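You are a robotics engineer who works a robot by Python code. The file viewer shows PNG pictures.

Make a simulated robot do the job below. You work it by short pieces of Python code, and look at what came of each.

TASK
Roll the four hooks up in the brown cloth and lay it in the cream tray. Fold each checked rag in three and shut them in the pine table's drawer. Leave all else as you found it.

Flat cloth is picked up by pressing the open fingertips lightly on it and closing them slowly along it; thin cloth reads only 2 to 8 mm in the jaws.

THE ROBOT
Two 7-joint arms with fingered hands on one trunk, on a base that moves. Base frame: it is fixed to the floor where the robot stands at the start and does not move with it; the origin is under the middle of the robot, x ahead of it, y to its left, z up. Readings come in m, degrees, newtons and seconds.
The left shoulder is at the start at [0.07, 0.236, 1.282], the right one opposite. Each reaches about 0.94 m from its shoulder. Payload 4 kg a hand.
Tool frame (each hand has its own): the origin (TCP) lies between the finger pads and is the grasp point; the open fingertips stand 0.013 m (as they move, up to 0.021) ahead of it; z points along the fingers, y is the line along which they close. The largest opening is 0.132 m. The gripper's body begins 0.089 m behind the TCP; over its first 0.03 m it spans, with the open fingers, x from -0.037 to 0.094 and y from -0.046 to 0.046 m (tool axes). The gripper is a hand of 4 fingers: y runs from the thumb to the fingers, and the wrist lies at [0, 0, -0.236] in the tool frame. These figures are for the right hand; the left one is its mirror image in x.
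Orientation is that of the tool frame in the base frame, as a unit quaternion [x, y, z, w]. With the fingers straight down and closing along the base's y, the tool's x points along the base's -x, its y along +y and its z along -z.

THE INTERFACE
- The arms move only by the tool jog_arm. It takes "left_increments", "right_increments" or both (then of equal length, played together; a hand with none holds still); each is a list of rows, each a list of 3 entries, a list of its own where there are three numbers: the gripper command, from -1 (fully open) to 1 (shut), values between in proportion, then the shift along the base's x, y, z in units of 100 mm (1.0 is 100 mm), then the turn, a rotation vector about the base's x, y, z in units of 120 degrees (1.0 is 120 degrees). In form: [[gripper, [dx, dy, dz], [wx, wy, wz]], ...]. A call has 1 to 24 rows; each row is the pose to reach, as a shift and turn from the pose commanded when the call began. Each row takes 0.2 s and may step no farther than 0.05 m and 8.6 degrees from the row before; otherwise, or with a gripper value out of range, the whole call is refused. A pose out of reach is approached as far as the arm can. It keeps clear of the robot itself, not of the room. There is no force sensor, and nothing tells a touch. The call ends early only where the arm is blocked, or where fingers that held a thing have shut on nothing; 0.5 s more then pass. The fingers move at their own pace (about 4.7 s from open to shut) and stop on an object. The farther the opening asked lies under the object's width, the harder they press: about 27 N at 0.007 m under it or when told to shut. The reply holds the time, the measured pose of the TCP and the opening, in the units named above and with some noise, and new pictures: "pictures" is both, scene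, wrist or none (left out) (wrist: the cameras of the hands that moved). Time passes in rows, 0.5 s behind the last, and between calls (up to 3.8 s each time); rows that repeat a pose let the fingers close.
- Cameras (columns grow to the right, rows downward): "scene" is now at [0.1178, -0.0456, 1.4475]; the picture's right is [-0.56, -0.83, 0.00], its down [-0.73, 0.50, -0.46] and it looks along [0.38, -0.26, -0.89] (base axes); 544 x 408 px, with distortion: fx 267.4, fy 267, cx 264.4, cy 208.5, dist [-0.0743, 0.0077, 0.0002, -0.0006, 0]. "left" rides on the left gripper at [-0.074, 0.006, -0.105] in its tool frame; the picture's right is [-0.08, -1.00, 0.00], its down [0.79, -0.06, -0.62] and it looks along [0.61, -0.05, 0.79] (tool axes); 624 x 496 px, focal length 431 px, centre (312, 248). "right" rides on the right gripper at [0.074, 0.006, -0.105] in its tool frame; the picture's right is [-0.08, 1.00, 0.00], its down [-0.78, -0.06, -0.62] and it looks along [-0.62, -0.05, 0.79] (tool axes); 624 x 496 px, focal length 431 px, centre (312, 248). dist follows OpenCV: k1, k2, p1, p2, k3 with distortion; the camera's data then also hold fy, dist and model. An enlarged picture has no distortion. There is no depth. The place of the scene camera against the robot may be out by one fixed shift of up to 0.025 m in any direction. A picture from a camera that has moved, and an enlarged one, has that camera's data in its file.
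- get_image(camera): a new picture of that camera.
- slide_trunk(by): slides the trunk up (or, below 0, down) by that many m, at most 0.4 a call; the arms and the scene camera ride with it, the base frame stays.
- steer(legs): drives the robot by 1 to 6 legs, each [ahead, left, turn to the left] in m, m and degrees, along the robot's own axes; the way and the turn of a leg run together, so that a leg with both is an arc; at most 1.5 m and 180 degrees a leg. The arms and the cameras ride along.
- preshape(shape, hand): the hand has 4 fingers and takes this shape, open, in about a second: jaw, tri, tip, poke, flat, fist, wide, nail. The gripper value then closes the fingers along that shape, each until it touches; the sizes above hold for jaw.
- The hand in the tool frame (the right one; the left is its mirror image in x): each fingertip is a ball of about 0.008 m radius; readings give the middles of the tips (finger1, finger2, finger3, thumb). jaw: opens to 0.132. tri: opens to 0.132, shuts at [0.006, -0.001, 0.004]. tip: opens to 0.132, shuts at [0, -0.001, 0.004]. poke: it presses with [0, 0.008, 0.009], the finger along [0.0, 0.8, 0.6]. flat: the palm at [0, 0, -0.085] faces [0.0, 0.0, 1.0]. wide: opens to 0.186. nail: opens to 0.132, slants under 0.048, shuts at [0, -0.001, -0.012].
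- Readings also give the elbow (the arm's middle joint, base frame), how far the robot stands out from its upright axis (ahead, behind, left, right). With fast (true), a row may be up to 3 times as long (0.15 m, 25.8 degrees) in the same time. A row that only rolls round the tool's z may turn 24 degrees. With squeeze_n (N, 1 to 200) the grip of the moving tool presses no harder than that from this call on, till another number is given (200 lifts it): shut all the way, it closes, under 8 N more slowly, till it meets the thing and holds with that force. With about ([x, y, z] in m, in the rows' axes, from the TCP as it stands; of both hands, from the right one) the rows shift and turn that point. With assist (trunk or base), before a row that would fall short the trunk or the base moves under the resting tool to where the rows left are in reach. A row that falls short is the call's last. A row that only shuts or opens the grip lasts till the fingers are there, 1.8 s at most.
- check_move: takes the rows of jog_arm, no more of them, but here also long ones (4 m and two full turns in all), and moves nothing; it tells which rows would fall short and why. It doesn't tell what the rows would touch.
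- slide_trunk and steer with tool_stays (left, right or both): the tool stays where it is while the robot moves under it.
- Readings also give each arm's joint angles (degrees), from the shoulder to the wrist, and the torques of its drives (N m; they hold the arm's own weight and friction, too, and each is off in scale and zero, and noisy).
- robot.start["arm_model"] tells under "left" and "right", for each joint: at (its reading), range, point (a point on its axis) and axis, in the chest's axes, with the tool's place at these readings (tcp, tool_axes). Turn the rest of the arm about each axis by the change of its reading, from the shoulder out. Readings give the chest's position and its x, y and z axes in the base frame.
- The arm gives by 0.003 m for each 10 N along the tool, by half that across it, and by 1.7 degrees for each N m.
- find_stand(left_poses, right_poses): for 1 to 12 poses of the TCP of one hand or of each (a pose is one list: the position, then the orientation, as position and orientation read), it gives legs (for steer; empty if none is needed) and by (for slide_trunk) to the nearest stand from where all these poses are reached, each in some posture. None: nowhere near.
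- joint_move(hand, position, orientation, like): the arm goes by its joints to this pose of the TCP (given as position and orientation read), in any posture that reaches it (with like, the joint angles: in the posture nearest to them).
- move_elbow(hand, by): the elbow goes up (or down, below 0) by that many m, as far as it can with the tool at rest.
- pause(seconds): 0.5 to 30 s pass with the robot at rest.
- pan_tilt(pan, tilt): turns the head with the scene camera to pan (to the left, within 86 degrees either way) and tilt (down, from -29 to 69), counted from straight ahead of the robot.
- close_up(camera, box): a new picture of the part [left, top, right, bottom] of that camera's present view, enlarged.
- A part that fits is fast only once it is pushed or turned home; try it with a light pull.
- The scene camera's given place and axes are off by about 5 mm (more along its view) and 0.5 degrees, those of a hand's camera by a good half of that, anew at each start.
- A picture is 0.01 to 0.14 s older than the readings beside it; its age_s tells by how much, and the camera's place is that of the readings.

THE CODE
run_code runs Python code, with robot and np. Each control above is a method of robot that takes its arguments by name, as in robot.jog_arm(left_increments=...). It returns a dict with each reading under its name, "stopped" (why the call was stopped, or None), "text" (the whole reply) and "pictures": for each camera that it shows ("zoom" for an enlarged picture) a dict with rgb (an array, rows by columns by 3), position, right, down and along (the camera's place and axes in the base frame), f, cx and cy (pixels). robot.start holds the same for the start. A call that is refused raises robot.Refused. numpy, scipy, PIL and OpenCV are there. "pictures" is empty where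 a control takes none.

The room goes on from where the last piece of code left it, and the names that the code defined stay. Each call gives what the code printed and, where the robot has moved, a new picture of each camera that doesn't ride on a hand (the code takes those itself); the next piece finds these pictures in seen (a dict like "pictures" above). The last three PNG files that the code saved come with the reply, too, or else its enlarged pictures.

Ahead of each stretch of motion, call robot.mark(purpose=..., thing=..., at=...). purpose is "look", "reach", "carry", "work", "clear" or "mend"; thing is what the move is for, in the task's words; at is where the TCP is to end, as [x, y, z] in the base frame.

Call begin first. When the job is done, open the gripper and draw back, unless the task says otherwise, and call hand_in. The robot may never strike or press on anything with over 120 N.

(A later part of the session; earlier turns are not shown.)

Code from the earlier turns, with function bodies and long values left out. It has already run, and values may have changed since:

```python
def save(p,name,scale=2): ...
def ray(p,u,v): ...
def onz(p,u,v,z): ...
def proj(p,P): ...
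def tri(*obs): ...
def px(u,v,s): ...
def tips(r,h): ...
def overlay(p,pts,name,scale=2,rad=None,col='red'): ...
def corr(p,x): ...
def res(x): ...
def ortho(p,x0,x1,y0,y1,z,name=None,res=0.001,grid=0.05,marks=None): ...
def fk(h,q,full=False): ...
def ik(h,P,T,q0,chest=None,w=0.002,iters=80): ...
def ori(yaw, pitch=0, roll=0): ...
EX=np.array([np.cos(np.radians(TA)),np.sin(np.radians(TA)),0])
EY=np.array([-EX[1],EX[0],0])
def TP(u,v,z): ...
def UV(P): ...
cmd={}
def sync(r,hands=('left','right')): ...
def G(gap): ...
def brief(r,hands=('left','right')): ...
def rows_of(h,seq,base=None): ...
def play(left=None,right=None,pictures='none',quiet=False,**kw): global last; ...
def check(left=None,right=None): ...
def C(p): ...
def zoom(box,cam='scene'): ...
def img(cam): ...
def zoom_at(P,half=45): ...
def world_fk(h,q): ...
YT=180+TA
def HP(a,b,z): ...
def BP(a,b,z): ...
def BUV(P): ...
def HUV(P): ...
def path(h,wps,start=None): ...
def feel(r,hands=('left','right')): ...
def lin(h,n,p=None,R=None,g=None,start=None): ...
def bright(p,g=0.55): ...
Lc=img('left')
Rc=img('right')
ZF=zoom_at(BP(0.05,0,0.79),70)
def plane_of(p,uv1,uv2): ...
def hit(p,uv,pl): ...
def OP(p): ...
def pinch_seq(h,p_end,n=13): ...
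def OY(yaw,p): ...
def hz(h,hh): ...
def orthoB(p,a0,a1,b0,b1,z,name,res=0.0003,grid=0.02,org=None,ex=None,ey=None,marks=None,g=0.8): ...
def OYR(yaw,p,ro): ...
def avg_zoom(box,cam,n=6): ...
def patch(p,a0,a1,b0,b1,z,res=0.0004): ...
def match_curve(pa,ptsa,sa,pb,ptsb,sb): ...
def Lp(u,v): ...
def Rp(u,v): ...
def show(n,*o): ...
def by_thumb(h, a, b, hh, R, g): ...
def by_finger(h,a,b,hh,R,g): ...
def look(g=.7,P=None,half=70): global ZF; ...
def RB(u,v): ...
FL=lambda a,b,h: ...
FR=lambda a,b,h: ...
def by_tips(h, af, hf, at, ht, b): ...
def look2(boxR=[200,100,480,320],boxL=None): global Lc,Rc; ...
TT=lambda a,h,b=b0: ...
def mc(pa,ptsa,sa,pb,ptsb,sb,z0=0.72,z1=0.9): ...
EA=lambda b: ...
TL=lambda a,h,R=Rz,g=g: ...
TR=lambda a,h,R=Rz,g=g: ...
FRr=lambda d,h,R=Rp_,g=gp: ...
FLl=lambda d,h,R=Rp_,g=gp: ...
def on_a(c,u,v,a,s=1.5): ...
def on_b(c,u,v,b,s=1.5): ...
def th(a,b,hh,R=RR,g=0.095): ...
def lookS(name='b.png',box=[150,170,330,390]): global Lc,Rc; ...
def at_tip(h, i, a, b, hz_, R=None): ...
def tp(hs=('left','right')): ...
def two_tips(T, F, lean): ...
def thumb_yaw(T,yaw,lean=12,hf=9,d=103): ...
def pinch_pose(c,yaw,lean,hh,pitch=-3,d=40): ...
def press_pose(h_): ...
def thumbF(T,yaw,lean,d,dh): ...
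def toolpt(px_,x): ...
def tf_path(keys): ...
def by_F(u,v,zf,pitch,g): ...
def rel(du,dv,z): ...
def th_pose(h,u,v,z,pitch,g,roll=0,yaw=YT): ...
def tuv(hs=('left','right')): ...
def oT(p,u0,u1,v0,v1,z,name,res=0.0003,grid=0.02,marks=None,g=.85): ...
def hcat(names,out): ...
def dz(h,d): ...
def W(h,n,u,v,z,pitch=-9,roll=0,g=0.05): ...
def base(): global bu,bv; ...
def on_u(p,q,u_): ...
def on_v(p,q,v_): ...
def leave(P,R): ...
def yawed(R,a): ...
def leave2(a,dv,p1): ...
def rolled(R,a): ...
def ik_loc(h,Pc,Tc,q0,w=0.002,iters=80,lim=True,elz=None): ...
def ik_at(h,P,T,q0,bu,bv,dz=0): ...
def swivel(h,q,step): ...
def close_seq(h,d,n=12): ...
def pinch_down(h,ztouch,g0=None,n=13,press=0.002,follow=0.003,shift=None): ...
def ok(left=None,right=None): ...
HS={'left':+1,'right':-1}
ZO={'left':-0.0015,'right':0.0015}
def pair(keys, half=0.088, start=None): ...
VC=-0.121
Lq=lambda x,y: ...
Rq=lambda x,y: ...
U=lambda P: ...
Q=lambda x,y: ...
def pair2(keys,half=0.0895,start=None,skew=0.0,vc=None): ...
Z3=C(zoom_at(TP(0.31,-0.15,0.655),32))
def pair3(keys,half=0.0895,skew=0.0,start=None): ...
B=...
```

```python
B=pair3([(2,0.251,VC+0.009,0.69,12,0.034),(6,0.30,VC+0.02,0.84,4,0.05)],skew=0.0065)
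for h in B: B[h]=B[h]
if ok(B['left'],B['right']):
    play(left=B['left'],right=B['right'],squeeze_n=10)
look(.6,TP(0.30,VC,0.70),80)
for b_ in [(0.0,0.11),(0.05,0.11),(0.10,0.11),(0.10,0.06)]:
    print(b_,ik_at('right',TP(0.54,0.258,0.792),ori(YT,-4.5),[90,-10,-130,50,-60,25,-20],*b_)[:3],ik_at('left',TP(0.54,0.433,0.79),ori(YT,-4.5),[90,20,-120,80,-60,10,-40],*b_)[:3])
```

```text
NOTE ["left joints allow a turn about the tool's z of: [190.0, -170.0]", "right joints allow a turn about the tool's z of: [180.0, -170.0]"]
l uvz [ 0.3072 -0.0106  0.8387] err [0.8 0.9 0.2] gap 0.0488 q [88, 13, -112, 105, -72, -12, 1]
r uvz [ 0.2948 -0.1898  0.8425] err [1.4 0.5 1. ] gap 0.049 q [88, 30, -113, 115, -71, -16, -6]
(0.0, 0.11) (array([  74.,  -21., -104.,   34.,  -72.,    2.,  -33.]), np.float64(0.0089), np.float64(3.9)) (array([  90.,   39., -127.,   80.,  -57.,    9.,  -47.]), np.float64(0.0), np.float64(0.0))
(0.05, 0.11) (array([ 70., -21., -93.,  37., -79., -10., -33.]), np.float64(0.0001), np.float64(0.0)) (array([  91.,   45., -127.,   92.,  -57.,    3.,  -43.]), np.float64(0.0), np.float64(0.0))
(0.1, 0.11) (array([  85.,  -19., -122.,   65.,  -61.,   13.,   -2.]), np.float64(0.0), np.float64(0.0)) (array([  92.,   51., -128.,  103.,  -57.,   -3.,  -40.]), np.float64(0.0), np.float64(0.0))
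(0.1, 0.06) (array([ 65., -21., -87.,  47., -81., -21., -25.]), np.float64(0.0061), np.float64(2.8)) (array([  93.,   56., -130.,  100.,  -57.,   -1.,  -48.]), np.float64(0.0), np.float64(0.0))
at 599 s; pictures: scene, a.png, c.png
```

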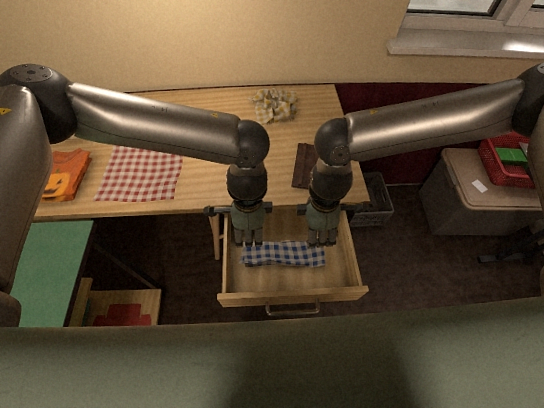

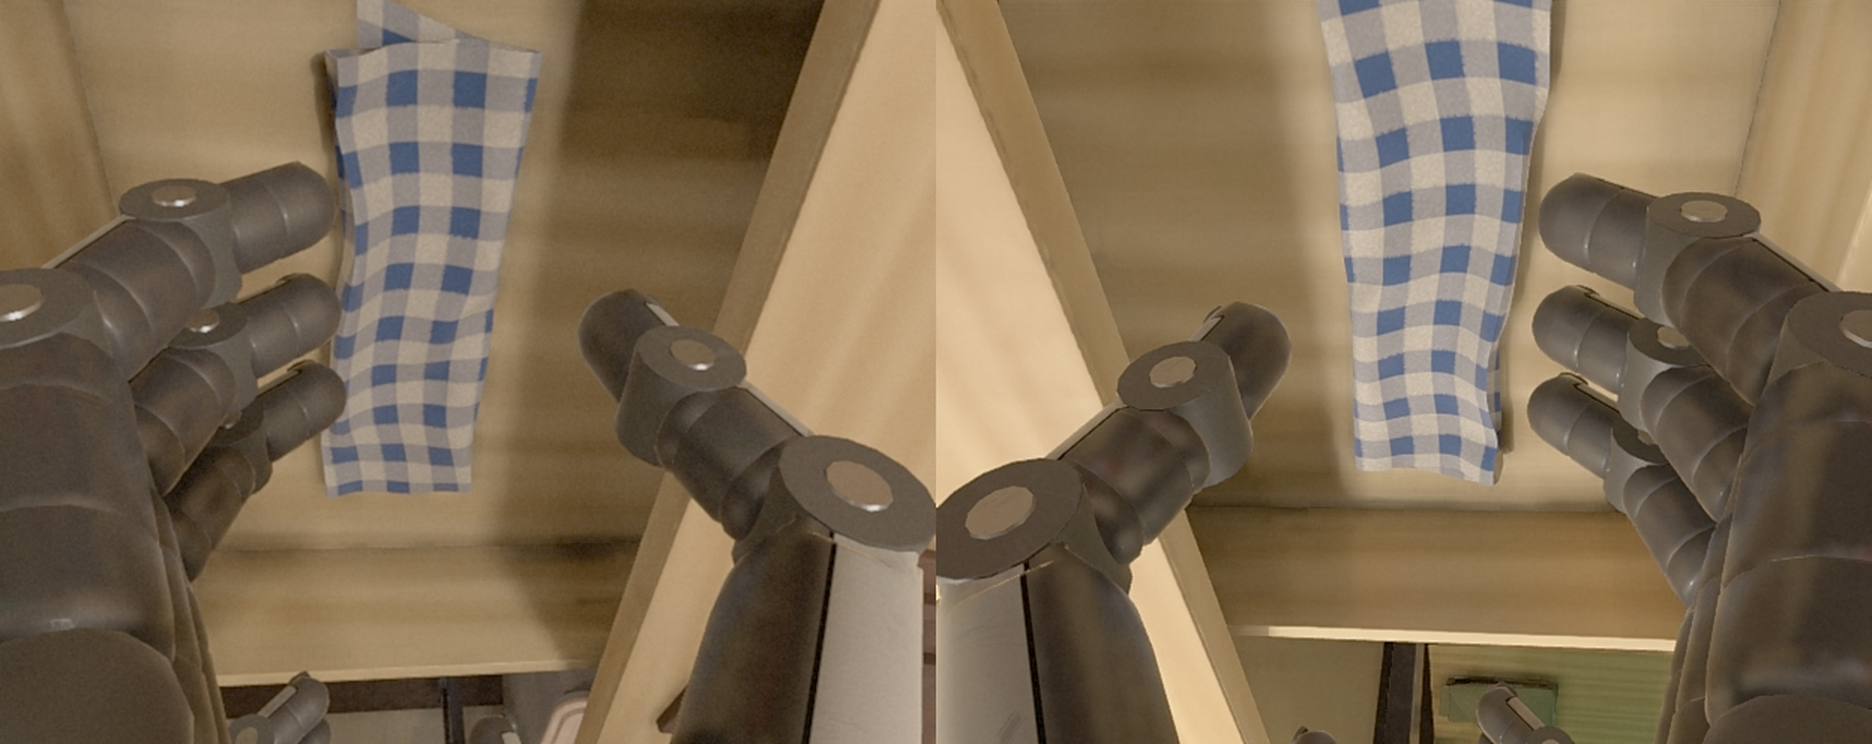

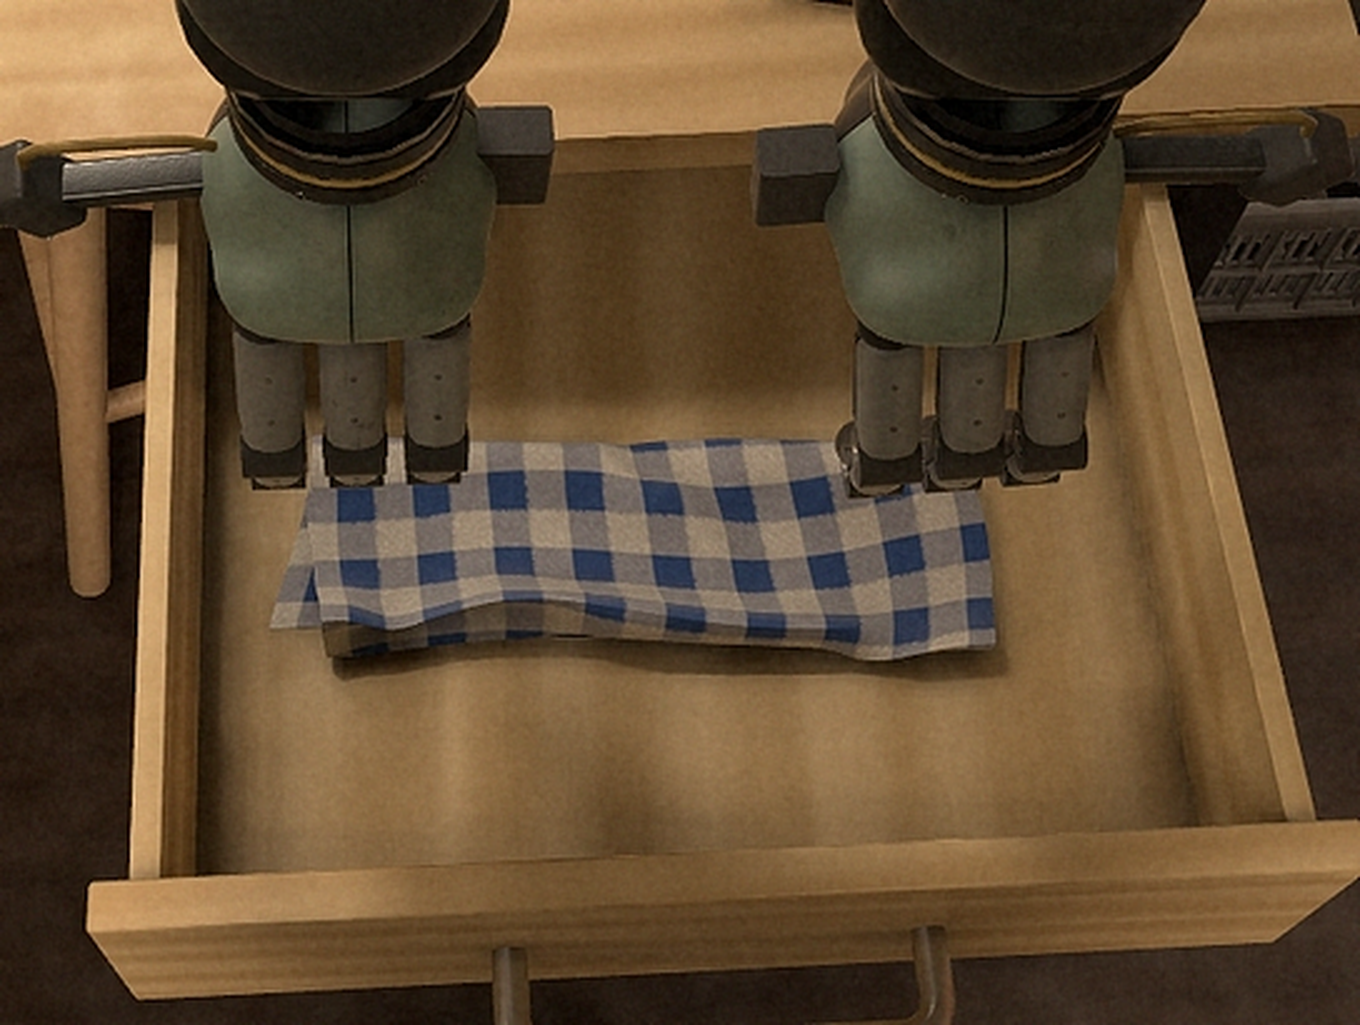

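```python
ZL=C(zoom([190,0,380,240],'left'));ZR=C(zoom([240,100,420,340],'right'));Z3=C(zoom_at(TP(0.30,-0.06,0.66),28))
save(bright(ZL,.6),'a.png',1.8);save(bright(ZR,.6),'b.png',1.8);save(bright(Z3,.55),'c.png',2.2)
X,er=tri((Lc,*Lq(335,57)),(ZF,*Q(322,622)));print('left apex',U(X),er)
X,er=tri((Lc,*Lq(541,51)),(ZF,*Q(313,436)));print('far left',U(X),er)
X,er=tri((Lc,*Lq(327,495)),(ZF,*Q(997,648)));print('near right',U(X),er)
X,er=tri((Rc,*Rq(1494,485)),(ZF,*Q(322,622)));print('left apex',U(X),er)
```

```text
left apex [269.0, 13.0, 681.0] [0.0009, 0.0009]
far left [350.0, 16.0, 666.0] [0.0016, 0.0016]
near right [252.0, -237.0, 662.0] [0.001, 0.001]
left apex [268.0, 11.0, 685.0] [0.0008, 0.0008]
at 599 s; pictures: a.png, b.png, c.png
```

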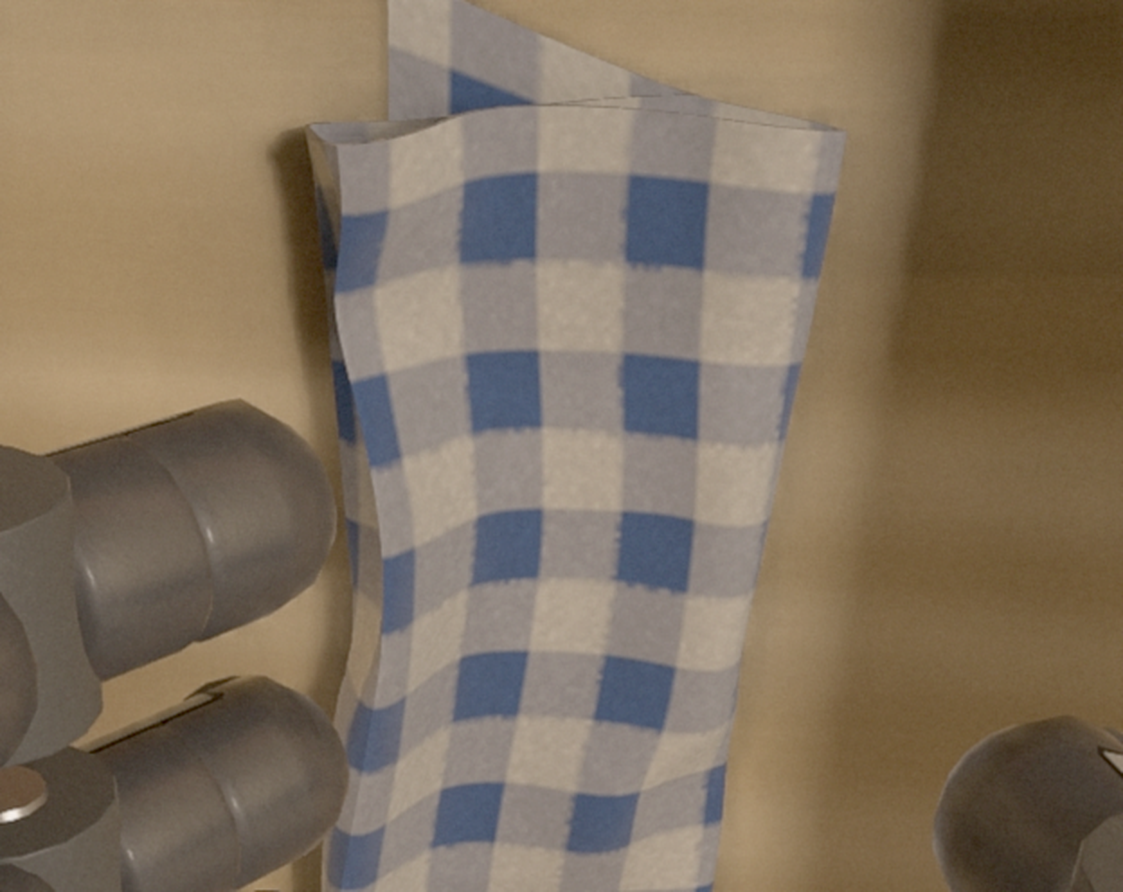

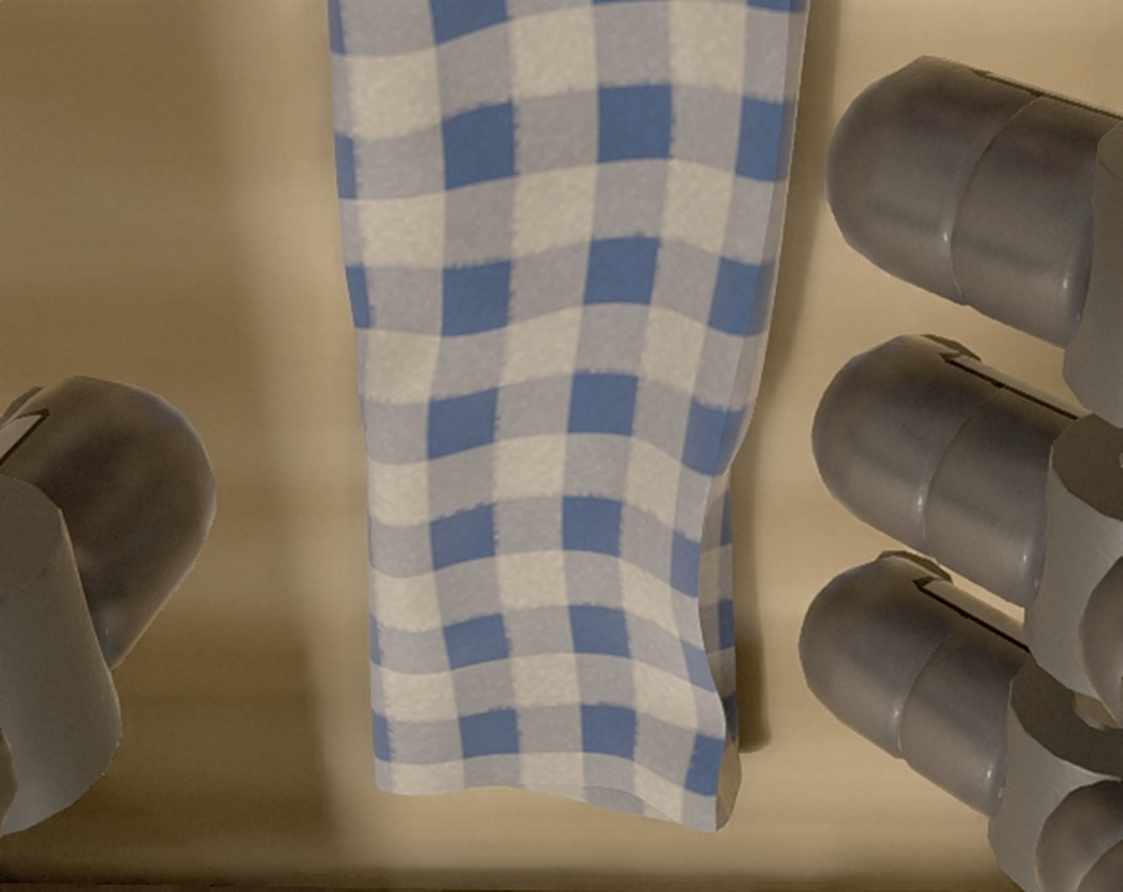

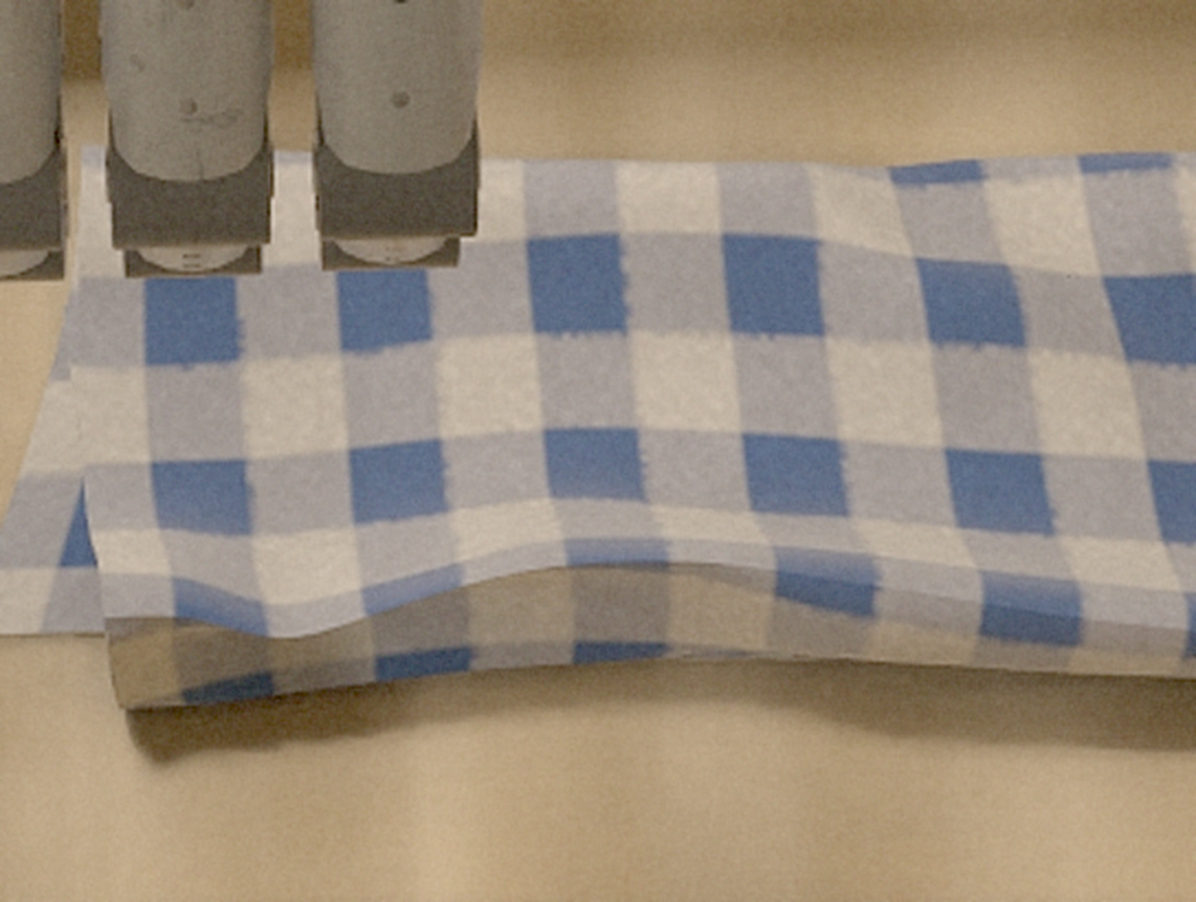

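```python
def Fp(u,v,z,pitch,g=0.05,roll=0):
    R=ori(YT,pitch,roll);return (TP(u,v,z)-R@np.array([0,g/2+0.0073,0.0048]),R,g)
robot.mark(purpose='work',thing='the blue checked rag (tucking its fold flat)',at=Fp(0.279,-0.025,0.660,20)[0].tolist())
sl=path('left',[(6,*Fp(0.247,-0.026,0.69,18)),(3,*Fp(0.246,-0.026,0.6605,20)),(5,*Fp(0.279,-0.026,0.6605,20))])
sr=path('right',[(6,*Fp(0.238,-0.162,0.695,18)),(3,*Fp(0.237,-0.162,0.6655,20)),(5,*Fp(0.268,-0.162,0.6655,20))])
if ok(sl,sr):
    play(left=sl,right=sr,squeeze_n=10);tuv()
look(.6,TP(0.30,VC,0.70),80)
```

```text
NOTE ["left joints allow a turn about the tool's z of: [180.0, -360.0]", "right joints allow a turn about the tool's z of: [360.0, -170.0]"]
l uvz [ 0.3085 -0.0251  0.6759] err [ 0.9  0.8 -0.2] gap 0.049 q [71, 7, -127, 92, -49, -40, -7]
r uvz [ 0.2993 -0.1587  0.6805] err [ 2.9  3.  -0.6] gap 0.0493 q [70, 23, -126, 101, -42, -45, -20]
left [[279.3, -1.8, -122.6], [279.0, -25.0, -123.4], [278.6, -48.9, -123.4], [342.2, -25.1, -99.9]]
right [[269.7, -181.7, -118.6], [269.9, -158.3, -118.4], [270.2, -136.2, -117.7], [332.7, -158.8, -94.9]]
at 603 s; pictures: scene, a.png, c.png
```

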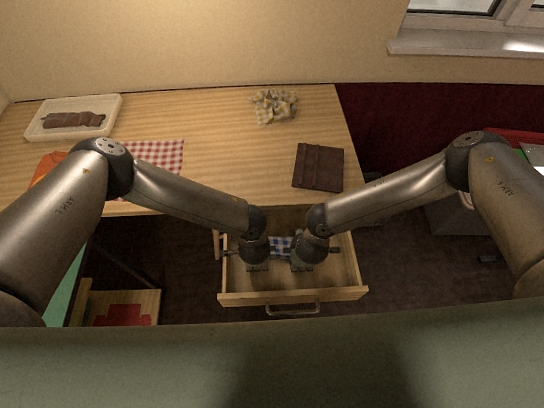

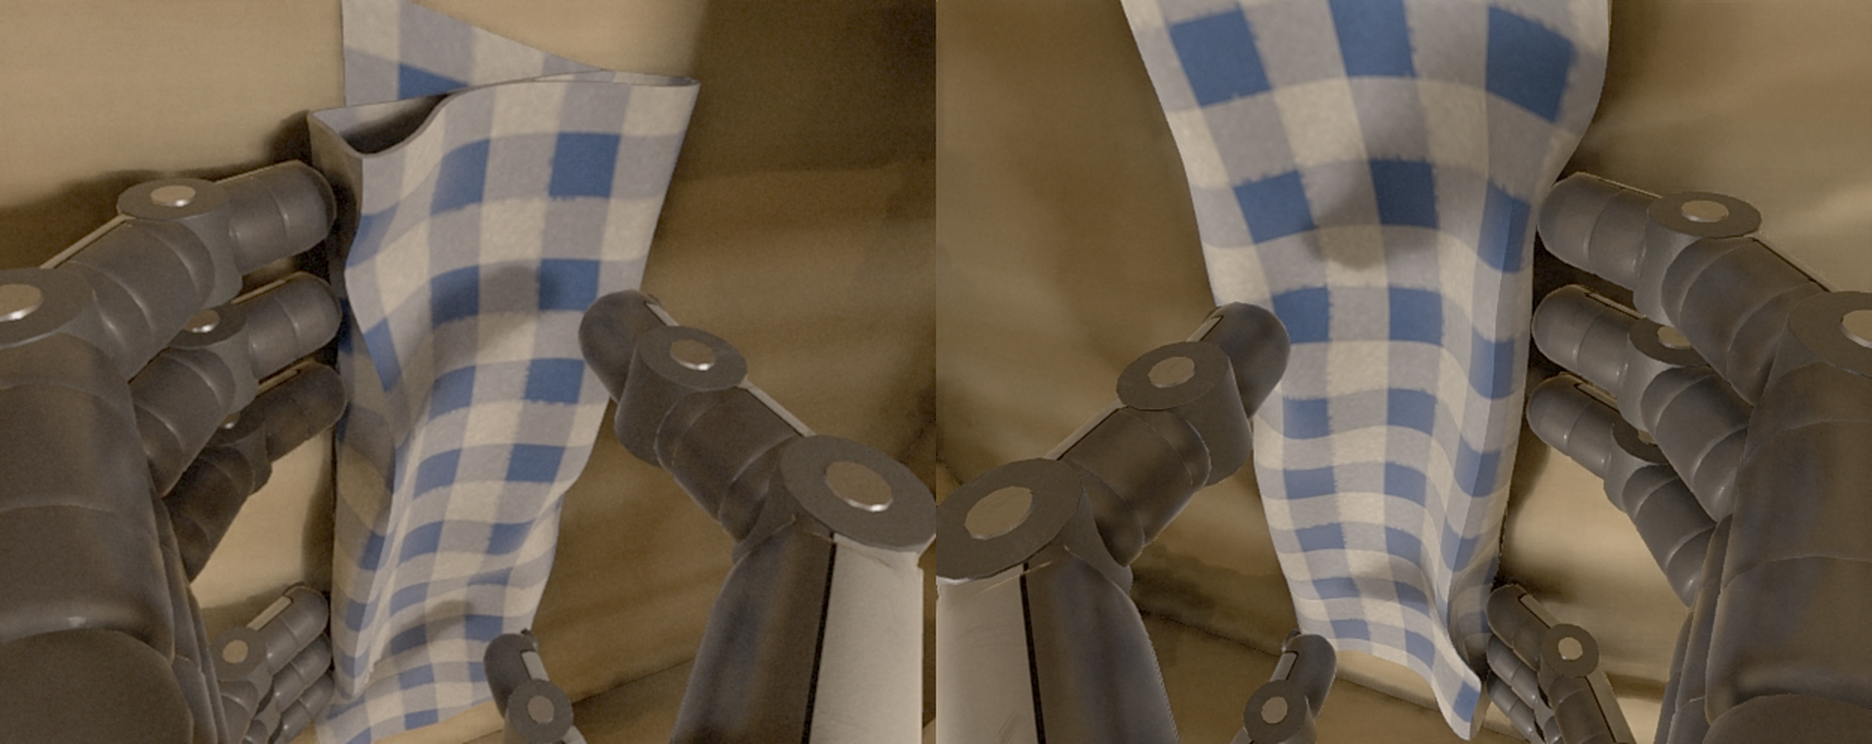

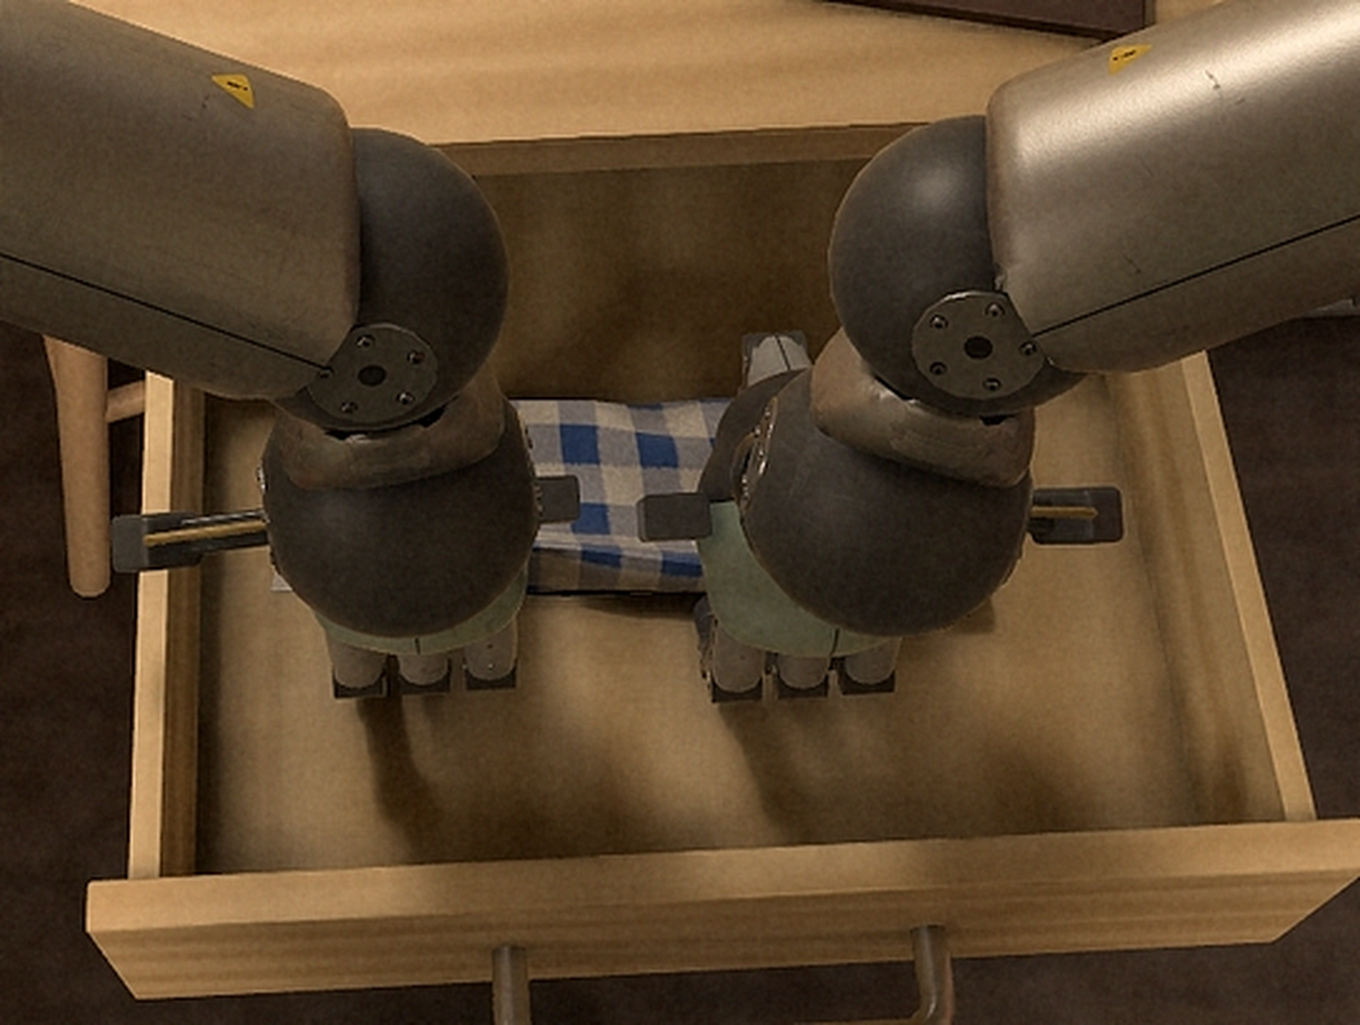

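```python
robot.mark(purpose='carry',thing='the folded blue rag (to the back of the drawer)',at=Fp(0.378,-0.026,0.661,41,0.033)[0].tolist())
sl=path('left',[(5,*Fp(0.32,-0.026,0.661,30,0.042)),(7,*Fp(0.378,-0.026,0.6612,41,0.033))])
sr=path('right',[(5,*Fp(0.312,-0.175,0.6665,30,0.042)),(7,*Fp(0.368,-0.175,0.6667,41,0.033))])
sr=path('right',[(5,*Fp(0.312,-0.163,0.6665,30,0.042)),(7,*Fp(0.368,-0.164,0.6667,41,0.033))])
if ok(sl,sr):
    play(left=sl,right=sr,squeeze_n=10);tuv()
look(.5,TP(0.33,VC,0.70),80)
```

```text
NOTE ["left joints allow a turn about the tool's z of: [170.0, -330.0]", "right joints allow a turn about the tool's z of: [330.0, -160.0]"]
l uvz [ 0.3914 -0.0248  0.6798] err [-1.3  1.3 -0.6] gap 0.0325 q [68, 6, -132, 85, -32, -58, -18]
r uvz [ 0.3854 -0.1613  0.6854] err [ 2.8  2.5 -0.5] gap 0.0328 q [67, 23, -131, 95, -12, -60, -42]
left [[375.8, -1.9, -124.0], [375.3, -24.7, -123.4], [376.2, -47.9, -124.4], [412.3, -24.7, -88.8]]
right [[369.7, -184.9, -118.1], [369.7, -161.0, -117.1], [369.9, -138.0, -117.8], [406.9, -160.9, -84.2]]
at 606 s; pictures: scene, a.png, c.png
```

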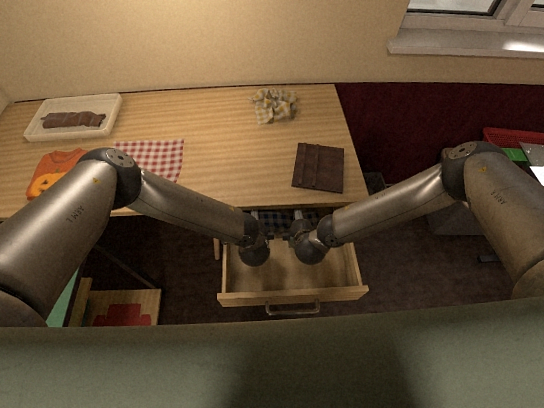

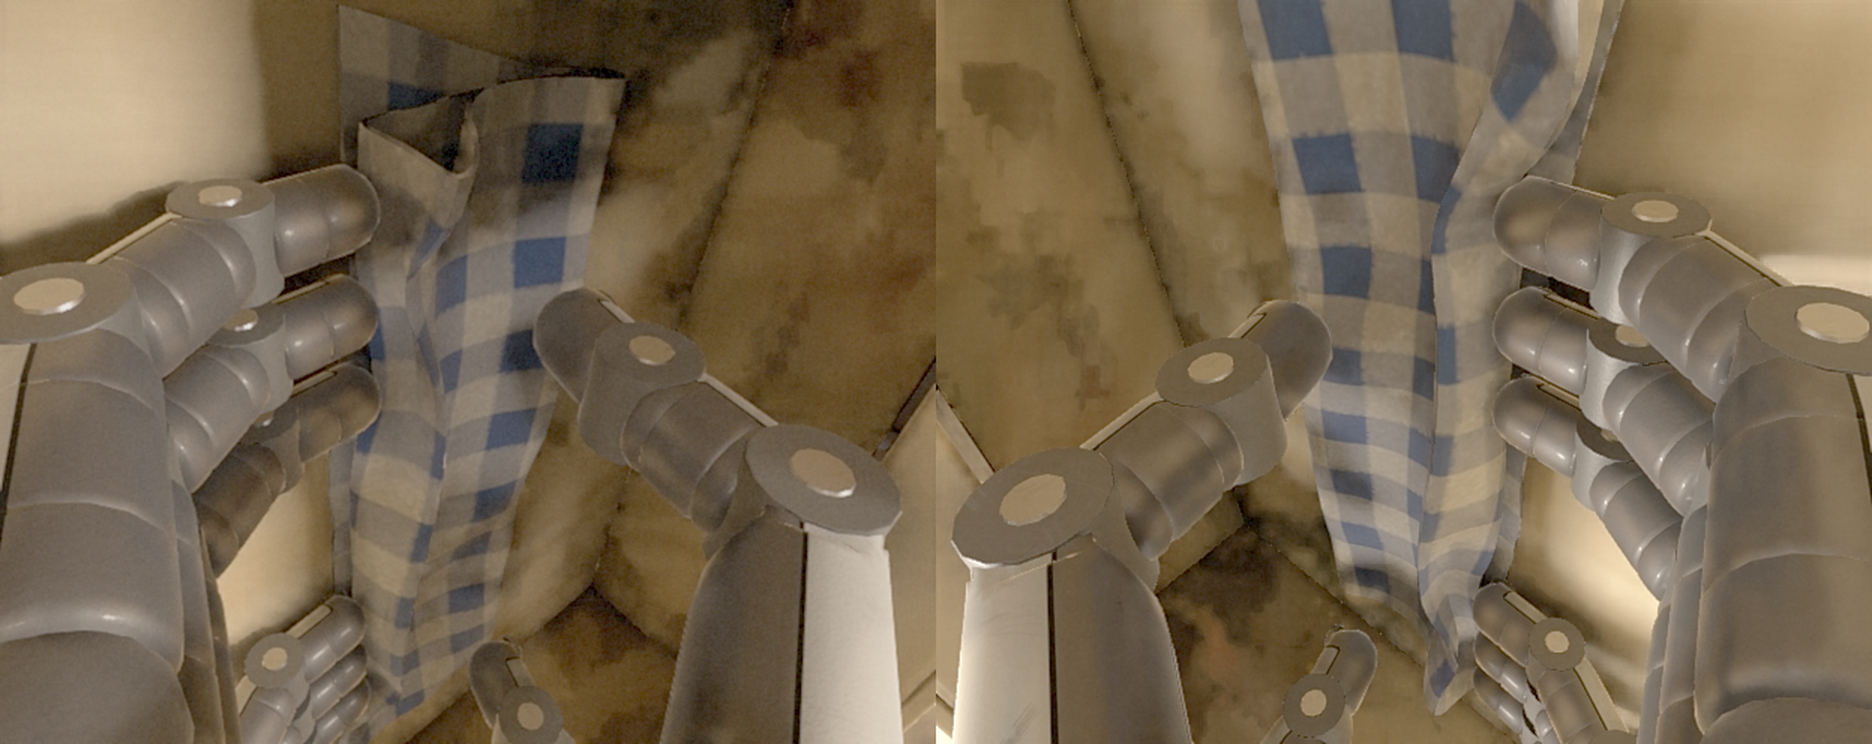

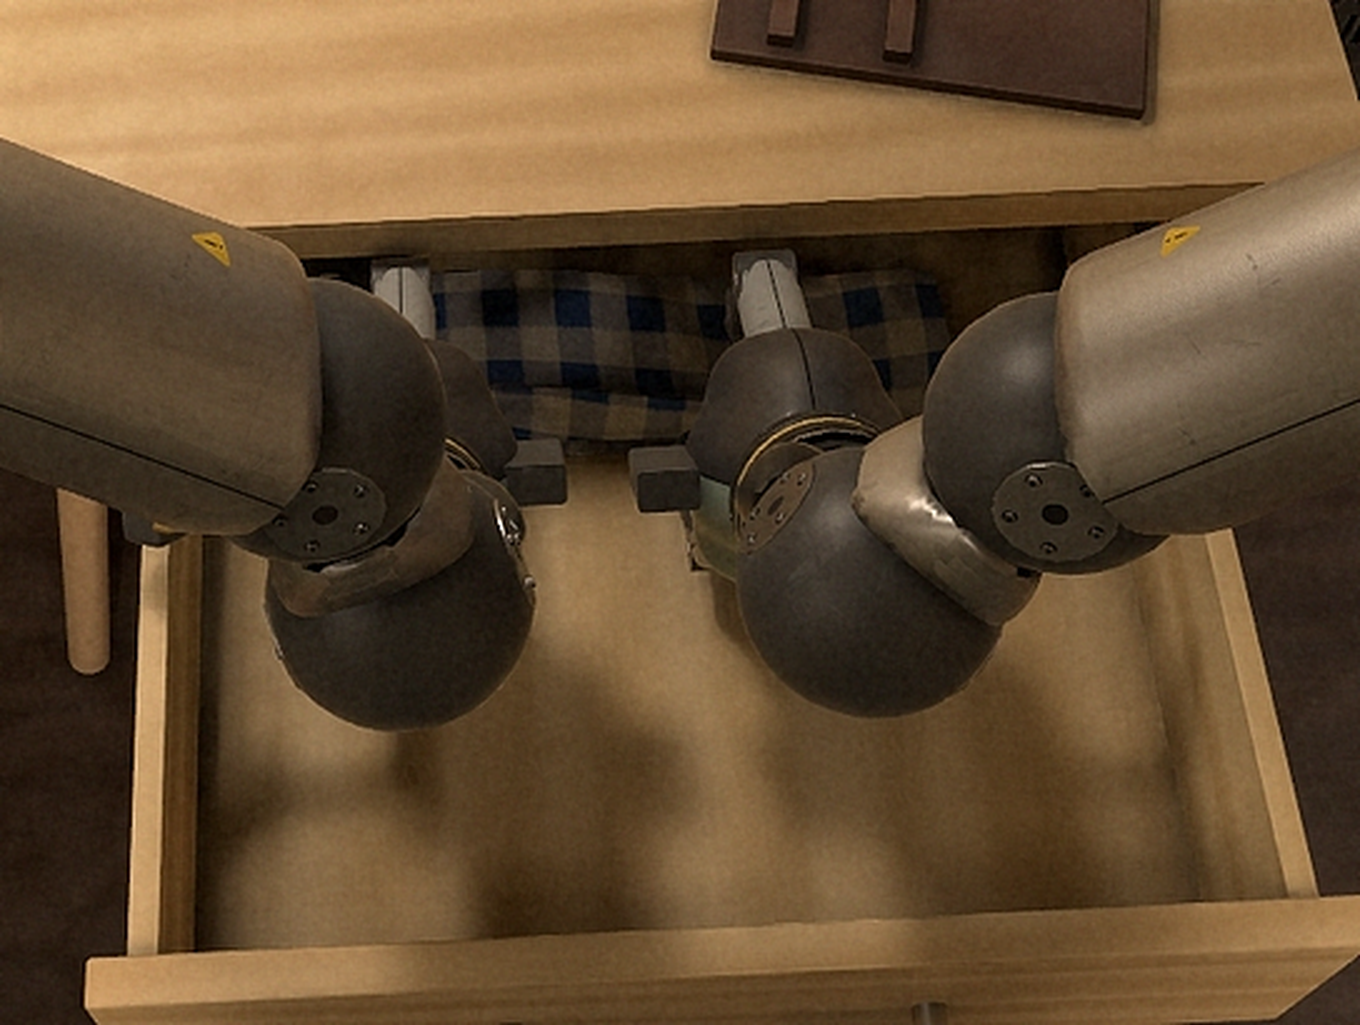

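```python
X,er=tri((Lc,*Lq(458,172)),(Rc,*Rq(1437,712)));print('apex',U(X),er)
for nm,q in [('foot',(362,122)),('valley',(475,95)),('crease',(624,78)),('Ccorner',(340,5)),('back wall',(790,10)),('back wall',(693,300))]:
    print(nm,[U(onz(Lc,*Lq(*q),z)) for z in (0.651,0.66)])
for nm,q in [('back wall',(1072,5)),('back wall',(1180,330)),('crease',(1240,5)),('crease',(1310,480)),('Cedge',(1618,5)),('Cedge',(1520,500))]:
    print(nm,[U(onz(Rc,*Rq(*q),z)) for z in (0.656,0.665)])
for q in [(1520,5),(1440,200),(1437,400),(1420,560)]:print('ridge R',[U(onz(Rc,*Rq(*q),z)) for z in (0.675,0.687)])
for q in [(410,280),(440,400),(430,560),(410,680)]:print('ridge L',[U(onz(Lc,*Lq(*q),z)) for z in (0.672,0.683)])
ZL=C(zoom([200,0,440,190],'left'));save(bright(ZL,.45),'a.png',2)
```

```text
apex [387.0, 12.0, 682.0] [0.0018, 0.0018]
foot [[387.0, 11.0, 651.0], [381.0, 14.0, 660.0]]
valley [[415.0, 12.0, 651.0], [407.0, 16.0, 660.0]]
crease [[467.0, 10.0, 651.0], [454.0, 14.0, 660.0]]
Ccorner [[384.0, 30.0, 651.0], [378.0, 32.0, 660.0]]
back wall [[546.0, 22.0, 651.0], [526.0, 25.0, 660.0]]
back wall [[547.0, -85.0, 651.0], [528.0, -73.0, 660.0]]
back wall [[542.0, -208.0, 656.0], [523.0, -211.0, 665.0]]
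back wall [[547.0, -83.0, 656.0], [527.0, -96.0, 665.0]]
crease [[456.0, -212.0, 656.0], [444.0, -214.0, 665.0]]
crease [[476.0, -33.0, 656.0], [462.0, -51.0, 665.0]]
Cedge [[362.0, -216.0, 656.0], [357.0, -218.0, 665.0]]
Cedge [[374.0, -92.0, 656.0], [369.0, -104.0, 665.0]]
ridge R [[367.0, -219.0, 675.0], [360.0, -221.0, 687.0]]
ridge R [[383.0, -187.0, 675.0], [373.0, -194.0, 687.0]]
ridge R [[386.0, -137.0, 675.0], [376.0, -150.0, 687.0]]
ridge R [[397.0, -66.0, 675.0], [386.0, -89.0, 687.0]]
ridge L [[383.0, -12.0, 672.0], [375.0, -3.0, 683.0]]
ridge L [[393.0, -46.0, 672.0], [383.0, -33.0, 683.0]]
ridge L [[393.0, -107.0, 672.0], [383.0, -86.0, 683.0]]
ridge L [[388.0, -171.0, 672.0], [379.0, -142.0, 683.0]]
at 606 s; pictures: a.png
```

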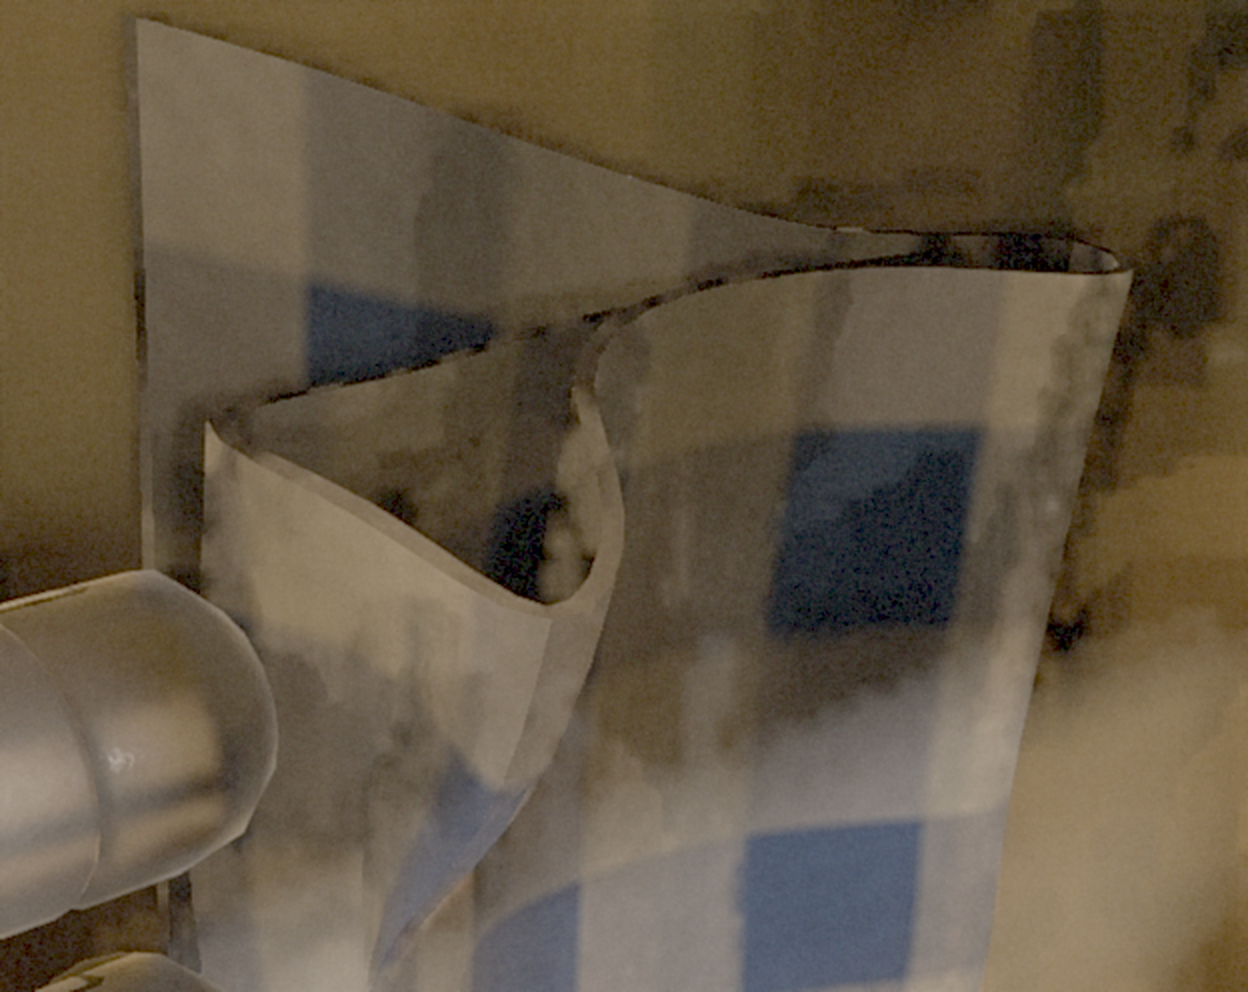

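```python
robot.mark(purpose='work',thing='the blue checked rag (laying its fold flat)',at=Fp(0.32,-0.026,0.661,18,0.033)[0].tolist())
cmd['right']=(cmd['right'][0]+0.002*EX+0.0022*EY,cmd['right'][1])
sl=path('left',[(4,*Fp(0.358,-0.026,0.6618,27,0.033)),(5,*Fp(0.325,-0.026,0.6618,17,0.033))])
sr=path('right',[(4,*Fp(0.352,-0.163,0.667,27,0.033)),(5,*Fp(0.319,-0.163,0.667,17,0.033))])
if ok(sl,sr):
    play(left=sl,right=sr,squeeze_n=10);tuv()
look(.5,TP(0.33,VC,0.70),80)
```

```text
NOTE ["left joints allow a turn about the tool's z of: [170.0, -360.0]", "right joints allow a turn about the tool's z of: [360.0, -160.0]"]
l uvz [ 0.3469 -0.0246  0.6732] err [ 0.6  1.4 -0.1] gap 0.034 q [68, 10, -120, 84, -49, -34, -18]
r uvz [ 0.3411 -0.163   0.6778] err [ 0.8 -0.1 -0.7] gap 0.0328 q [64, 26, -112, 93, -47, -39, -31]
left [[325.7, -1.6, -121.4], [323.9, -24.4, -121.6], [324.3, -47.6, -123.1], [372.4, -25.1, -105.3]]
right [[318.4, -186.5, -117.5], [318.8, -162.6, -116.5], [318.8, -139.6, -117.3], [367.1, -163.4, -100.7]]
at 609 s; pictures: scene, a.png, c.png
```

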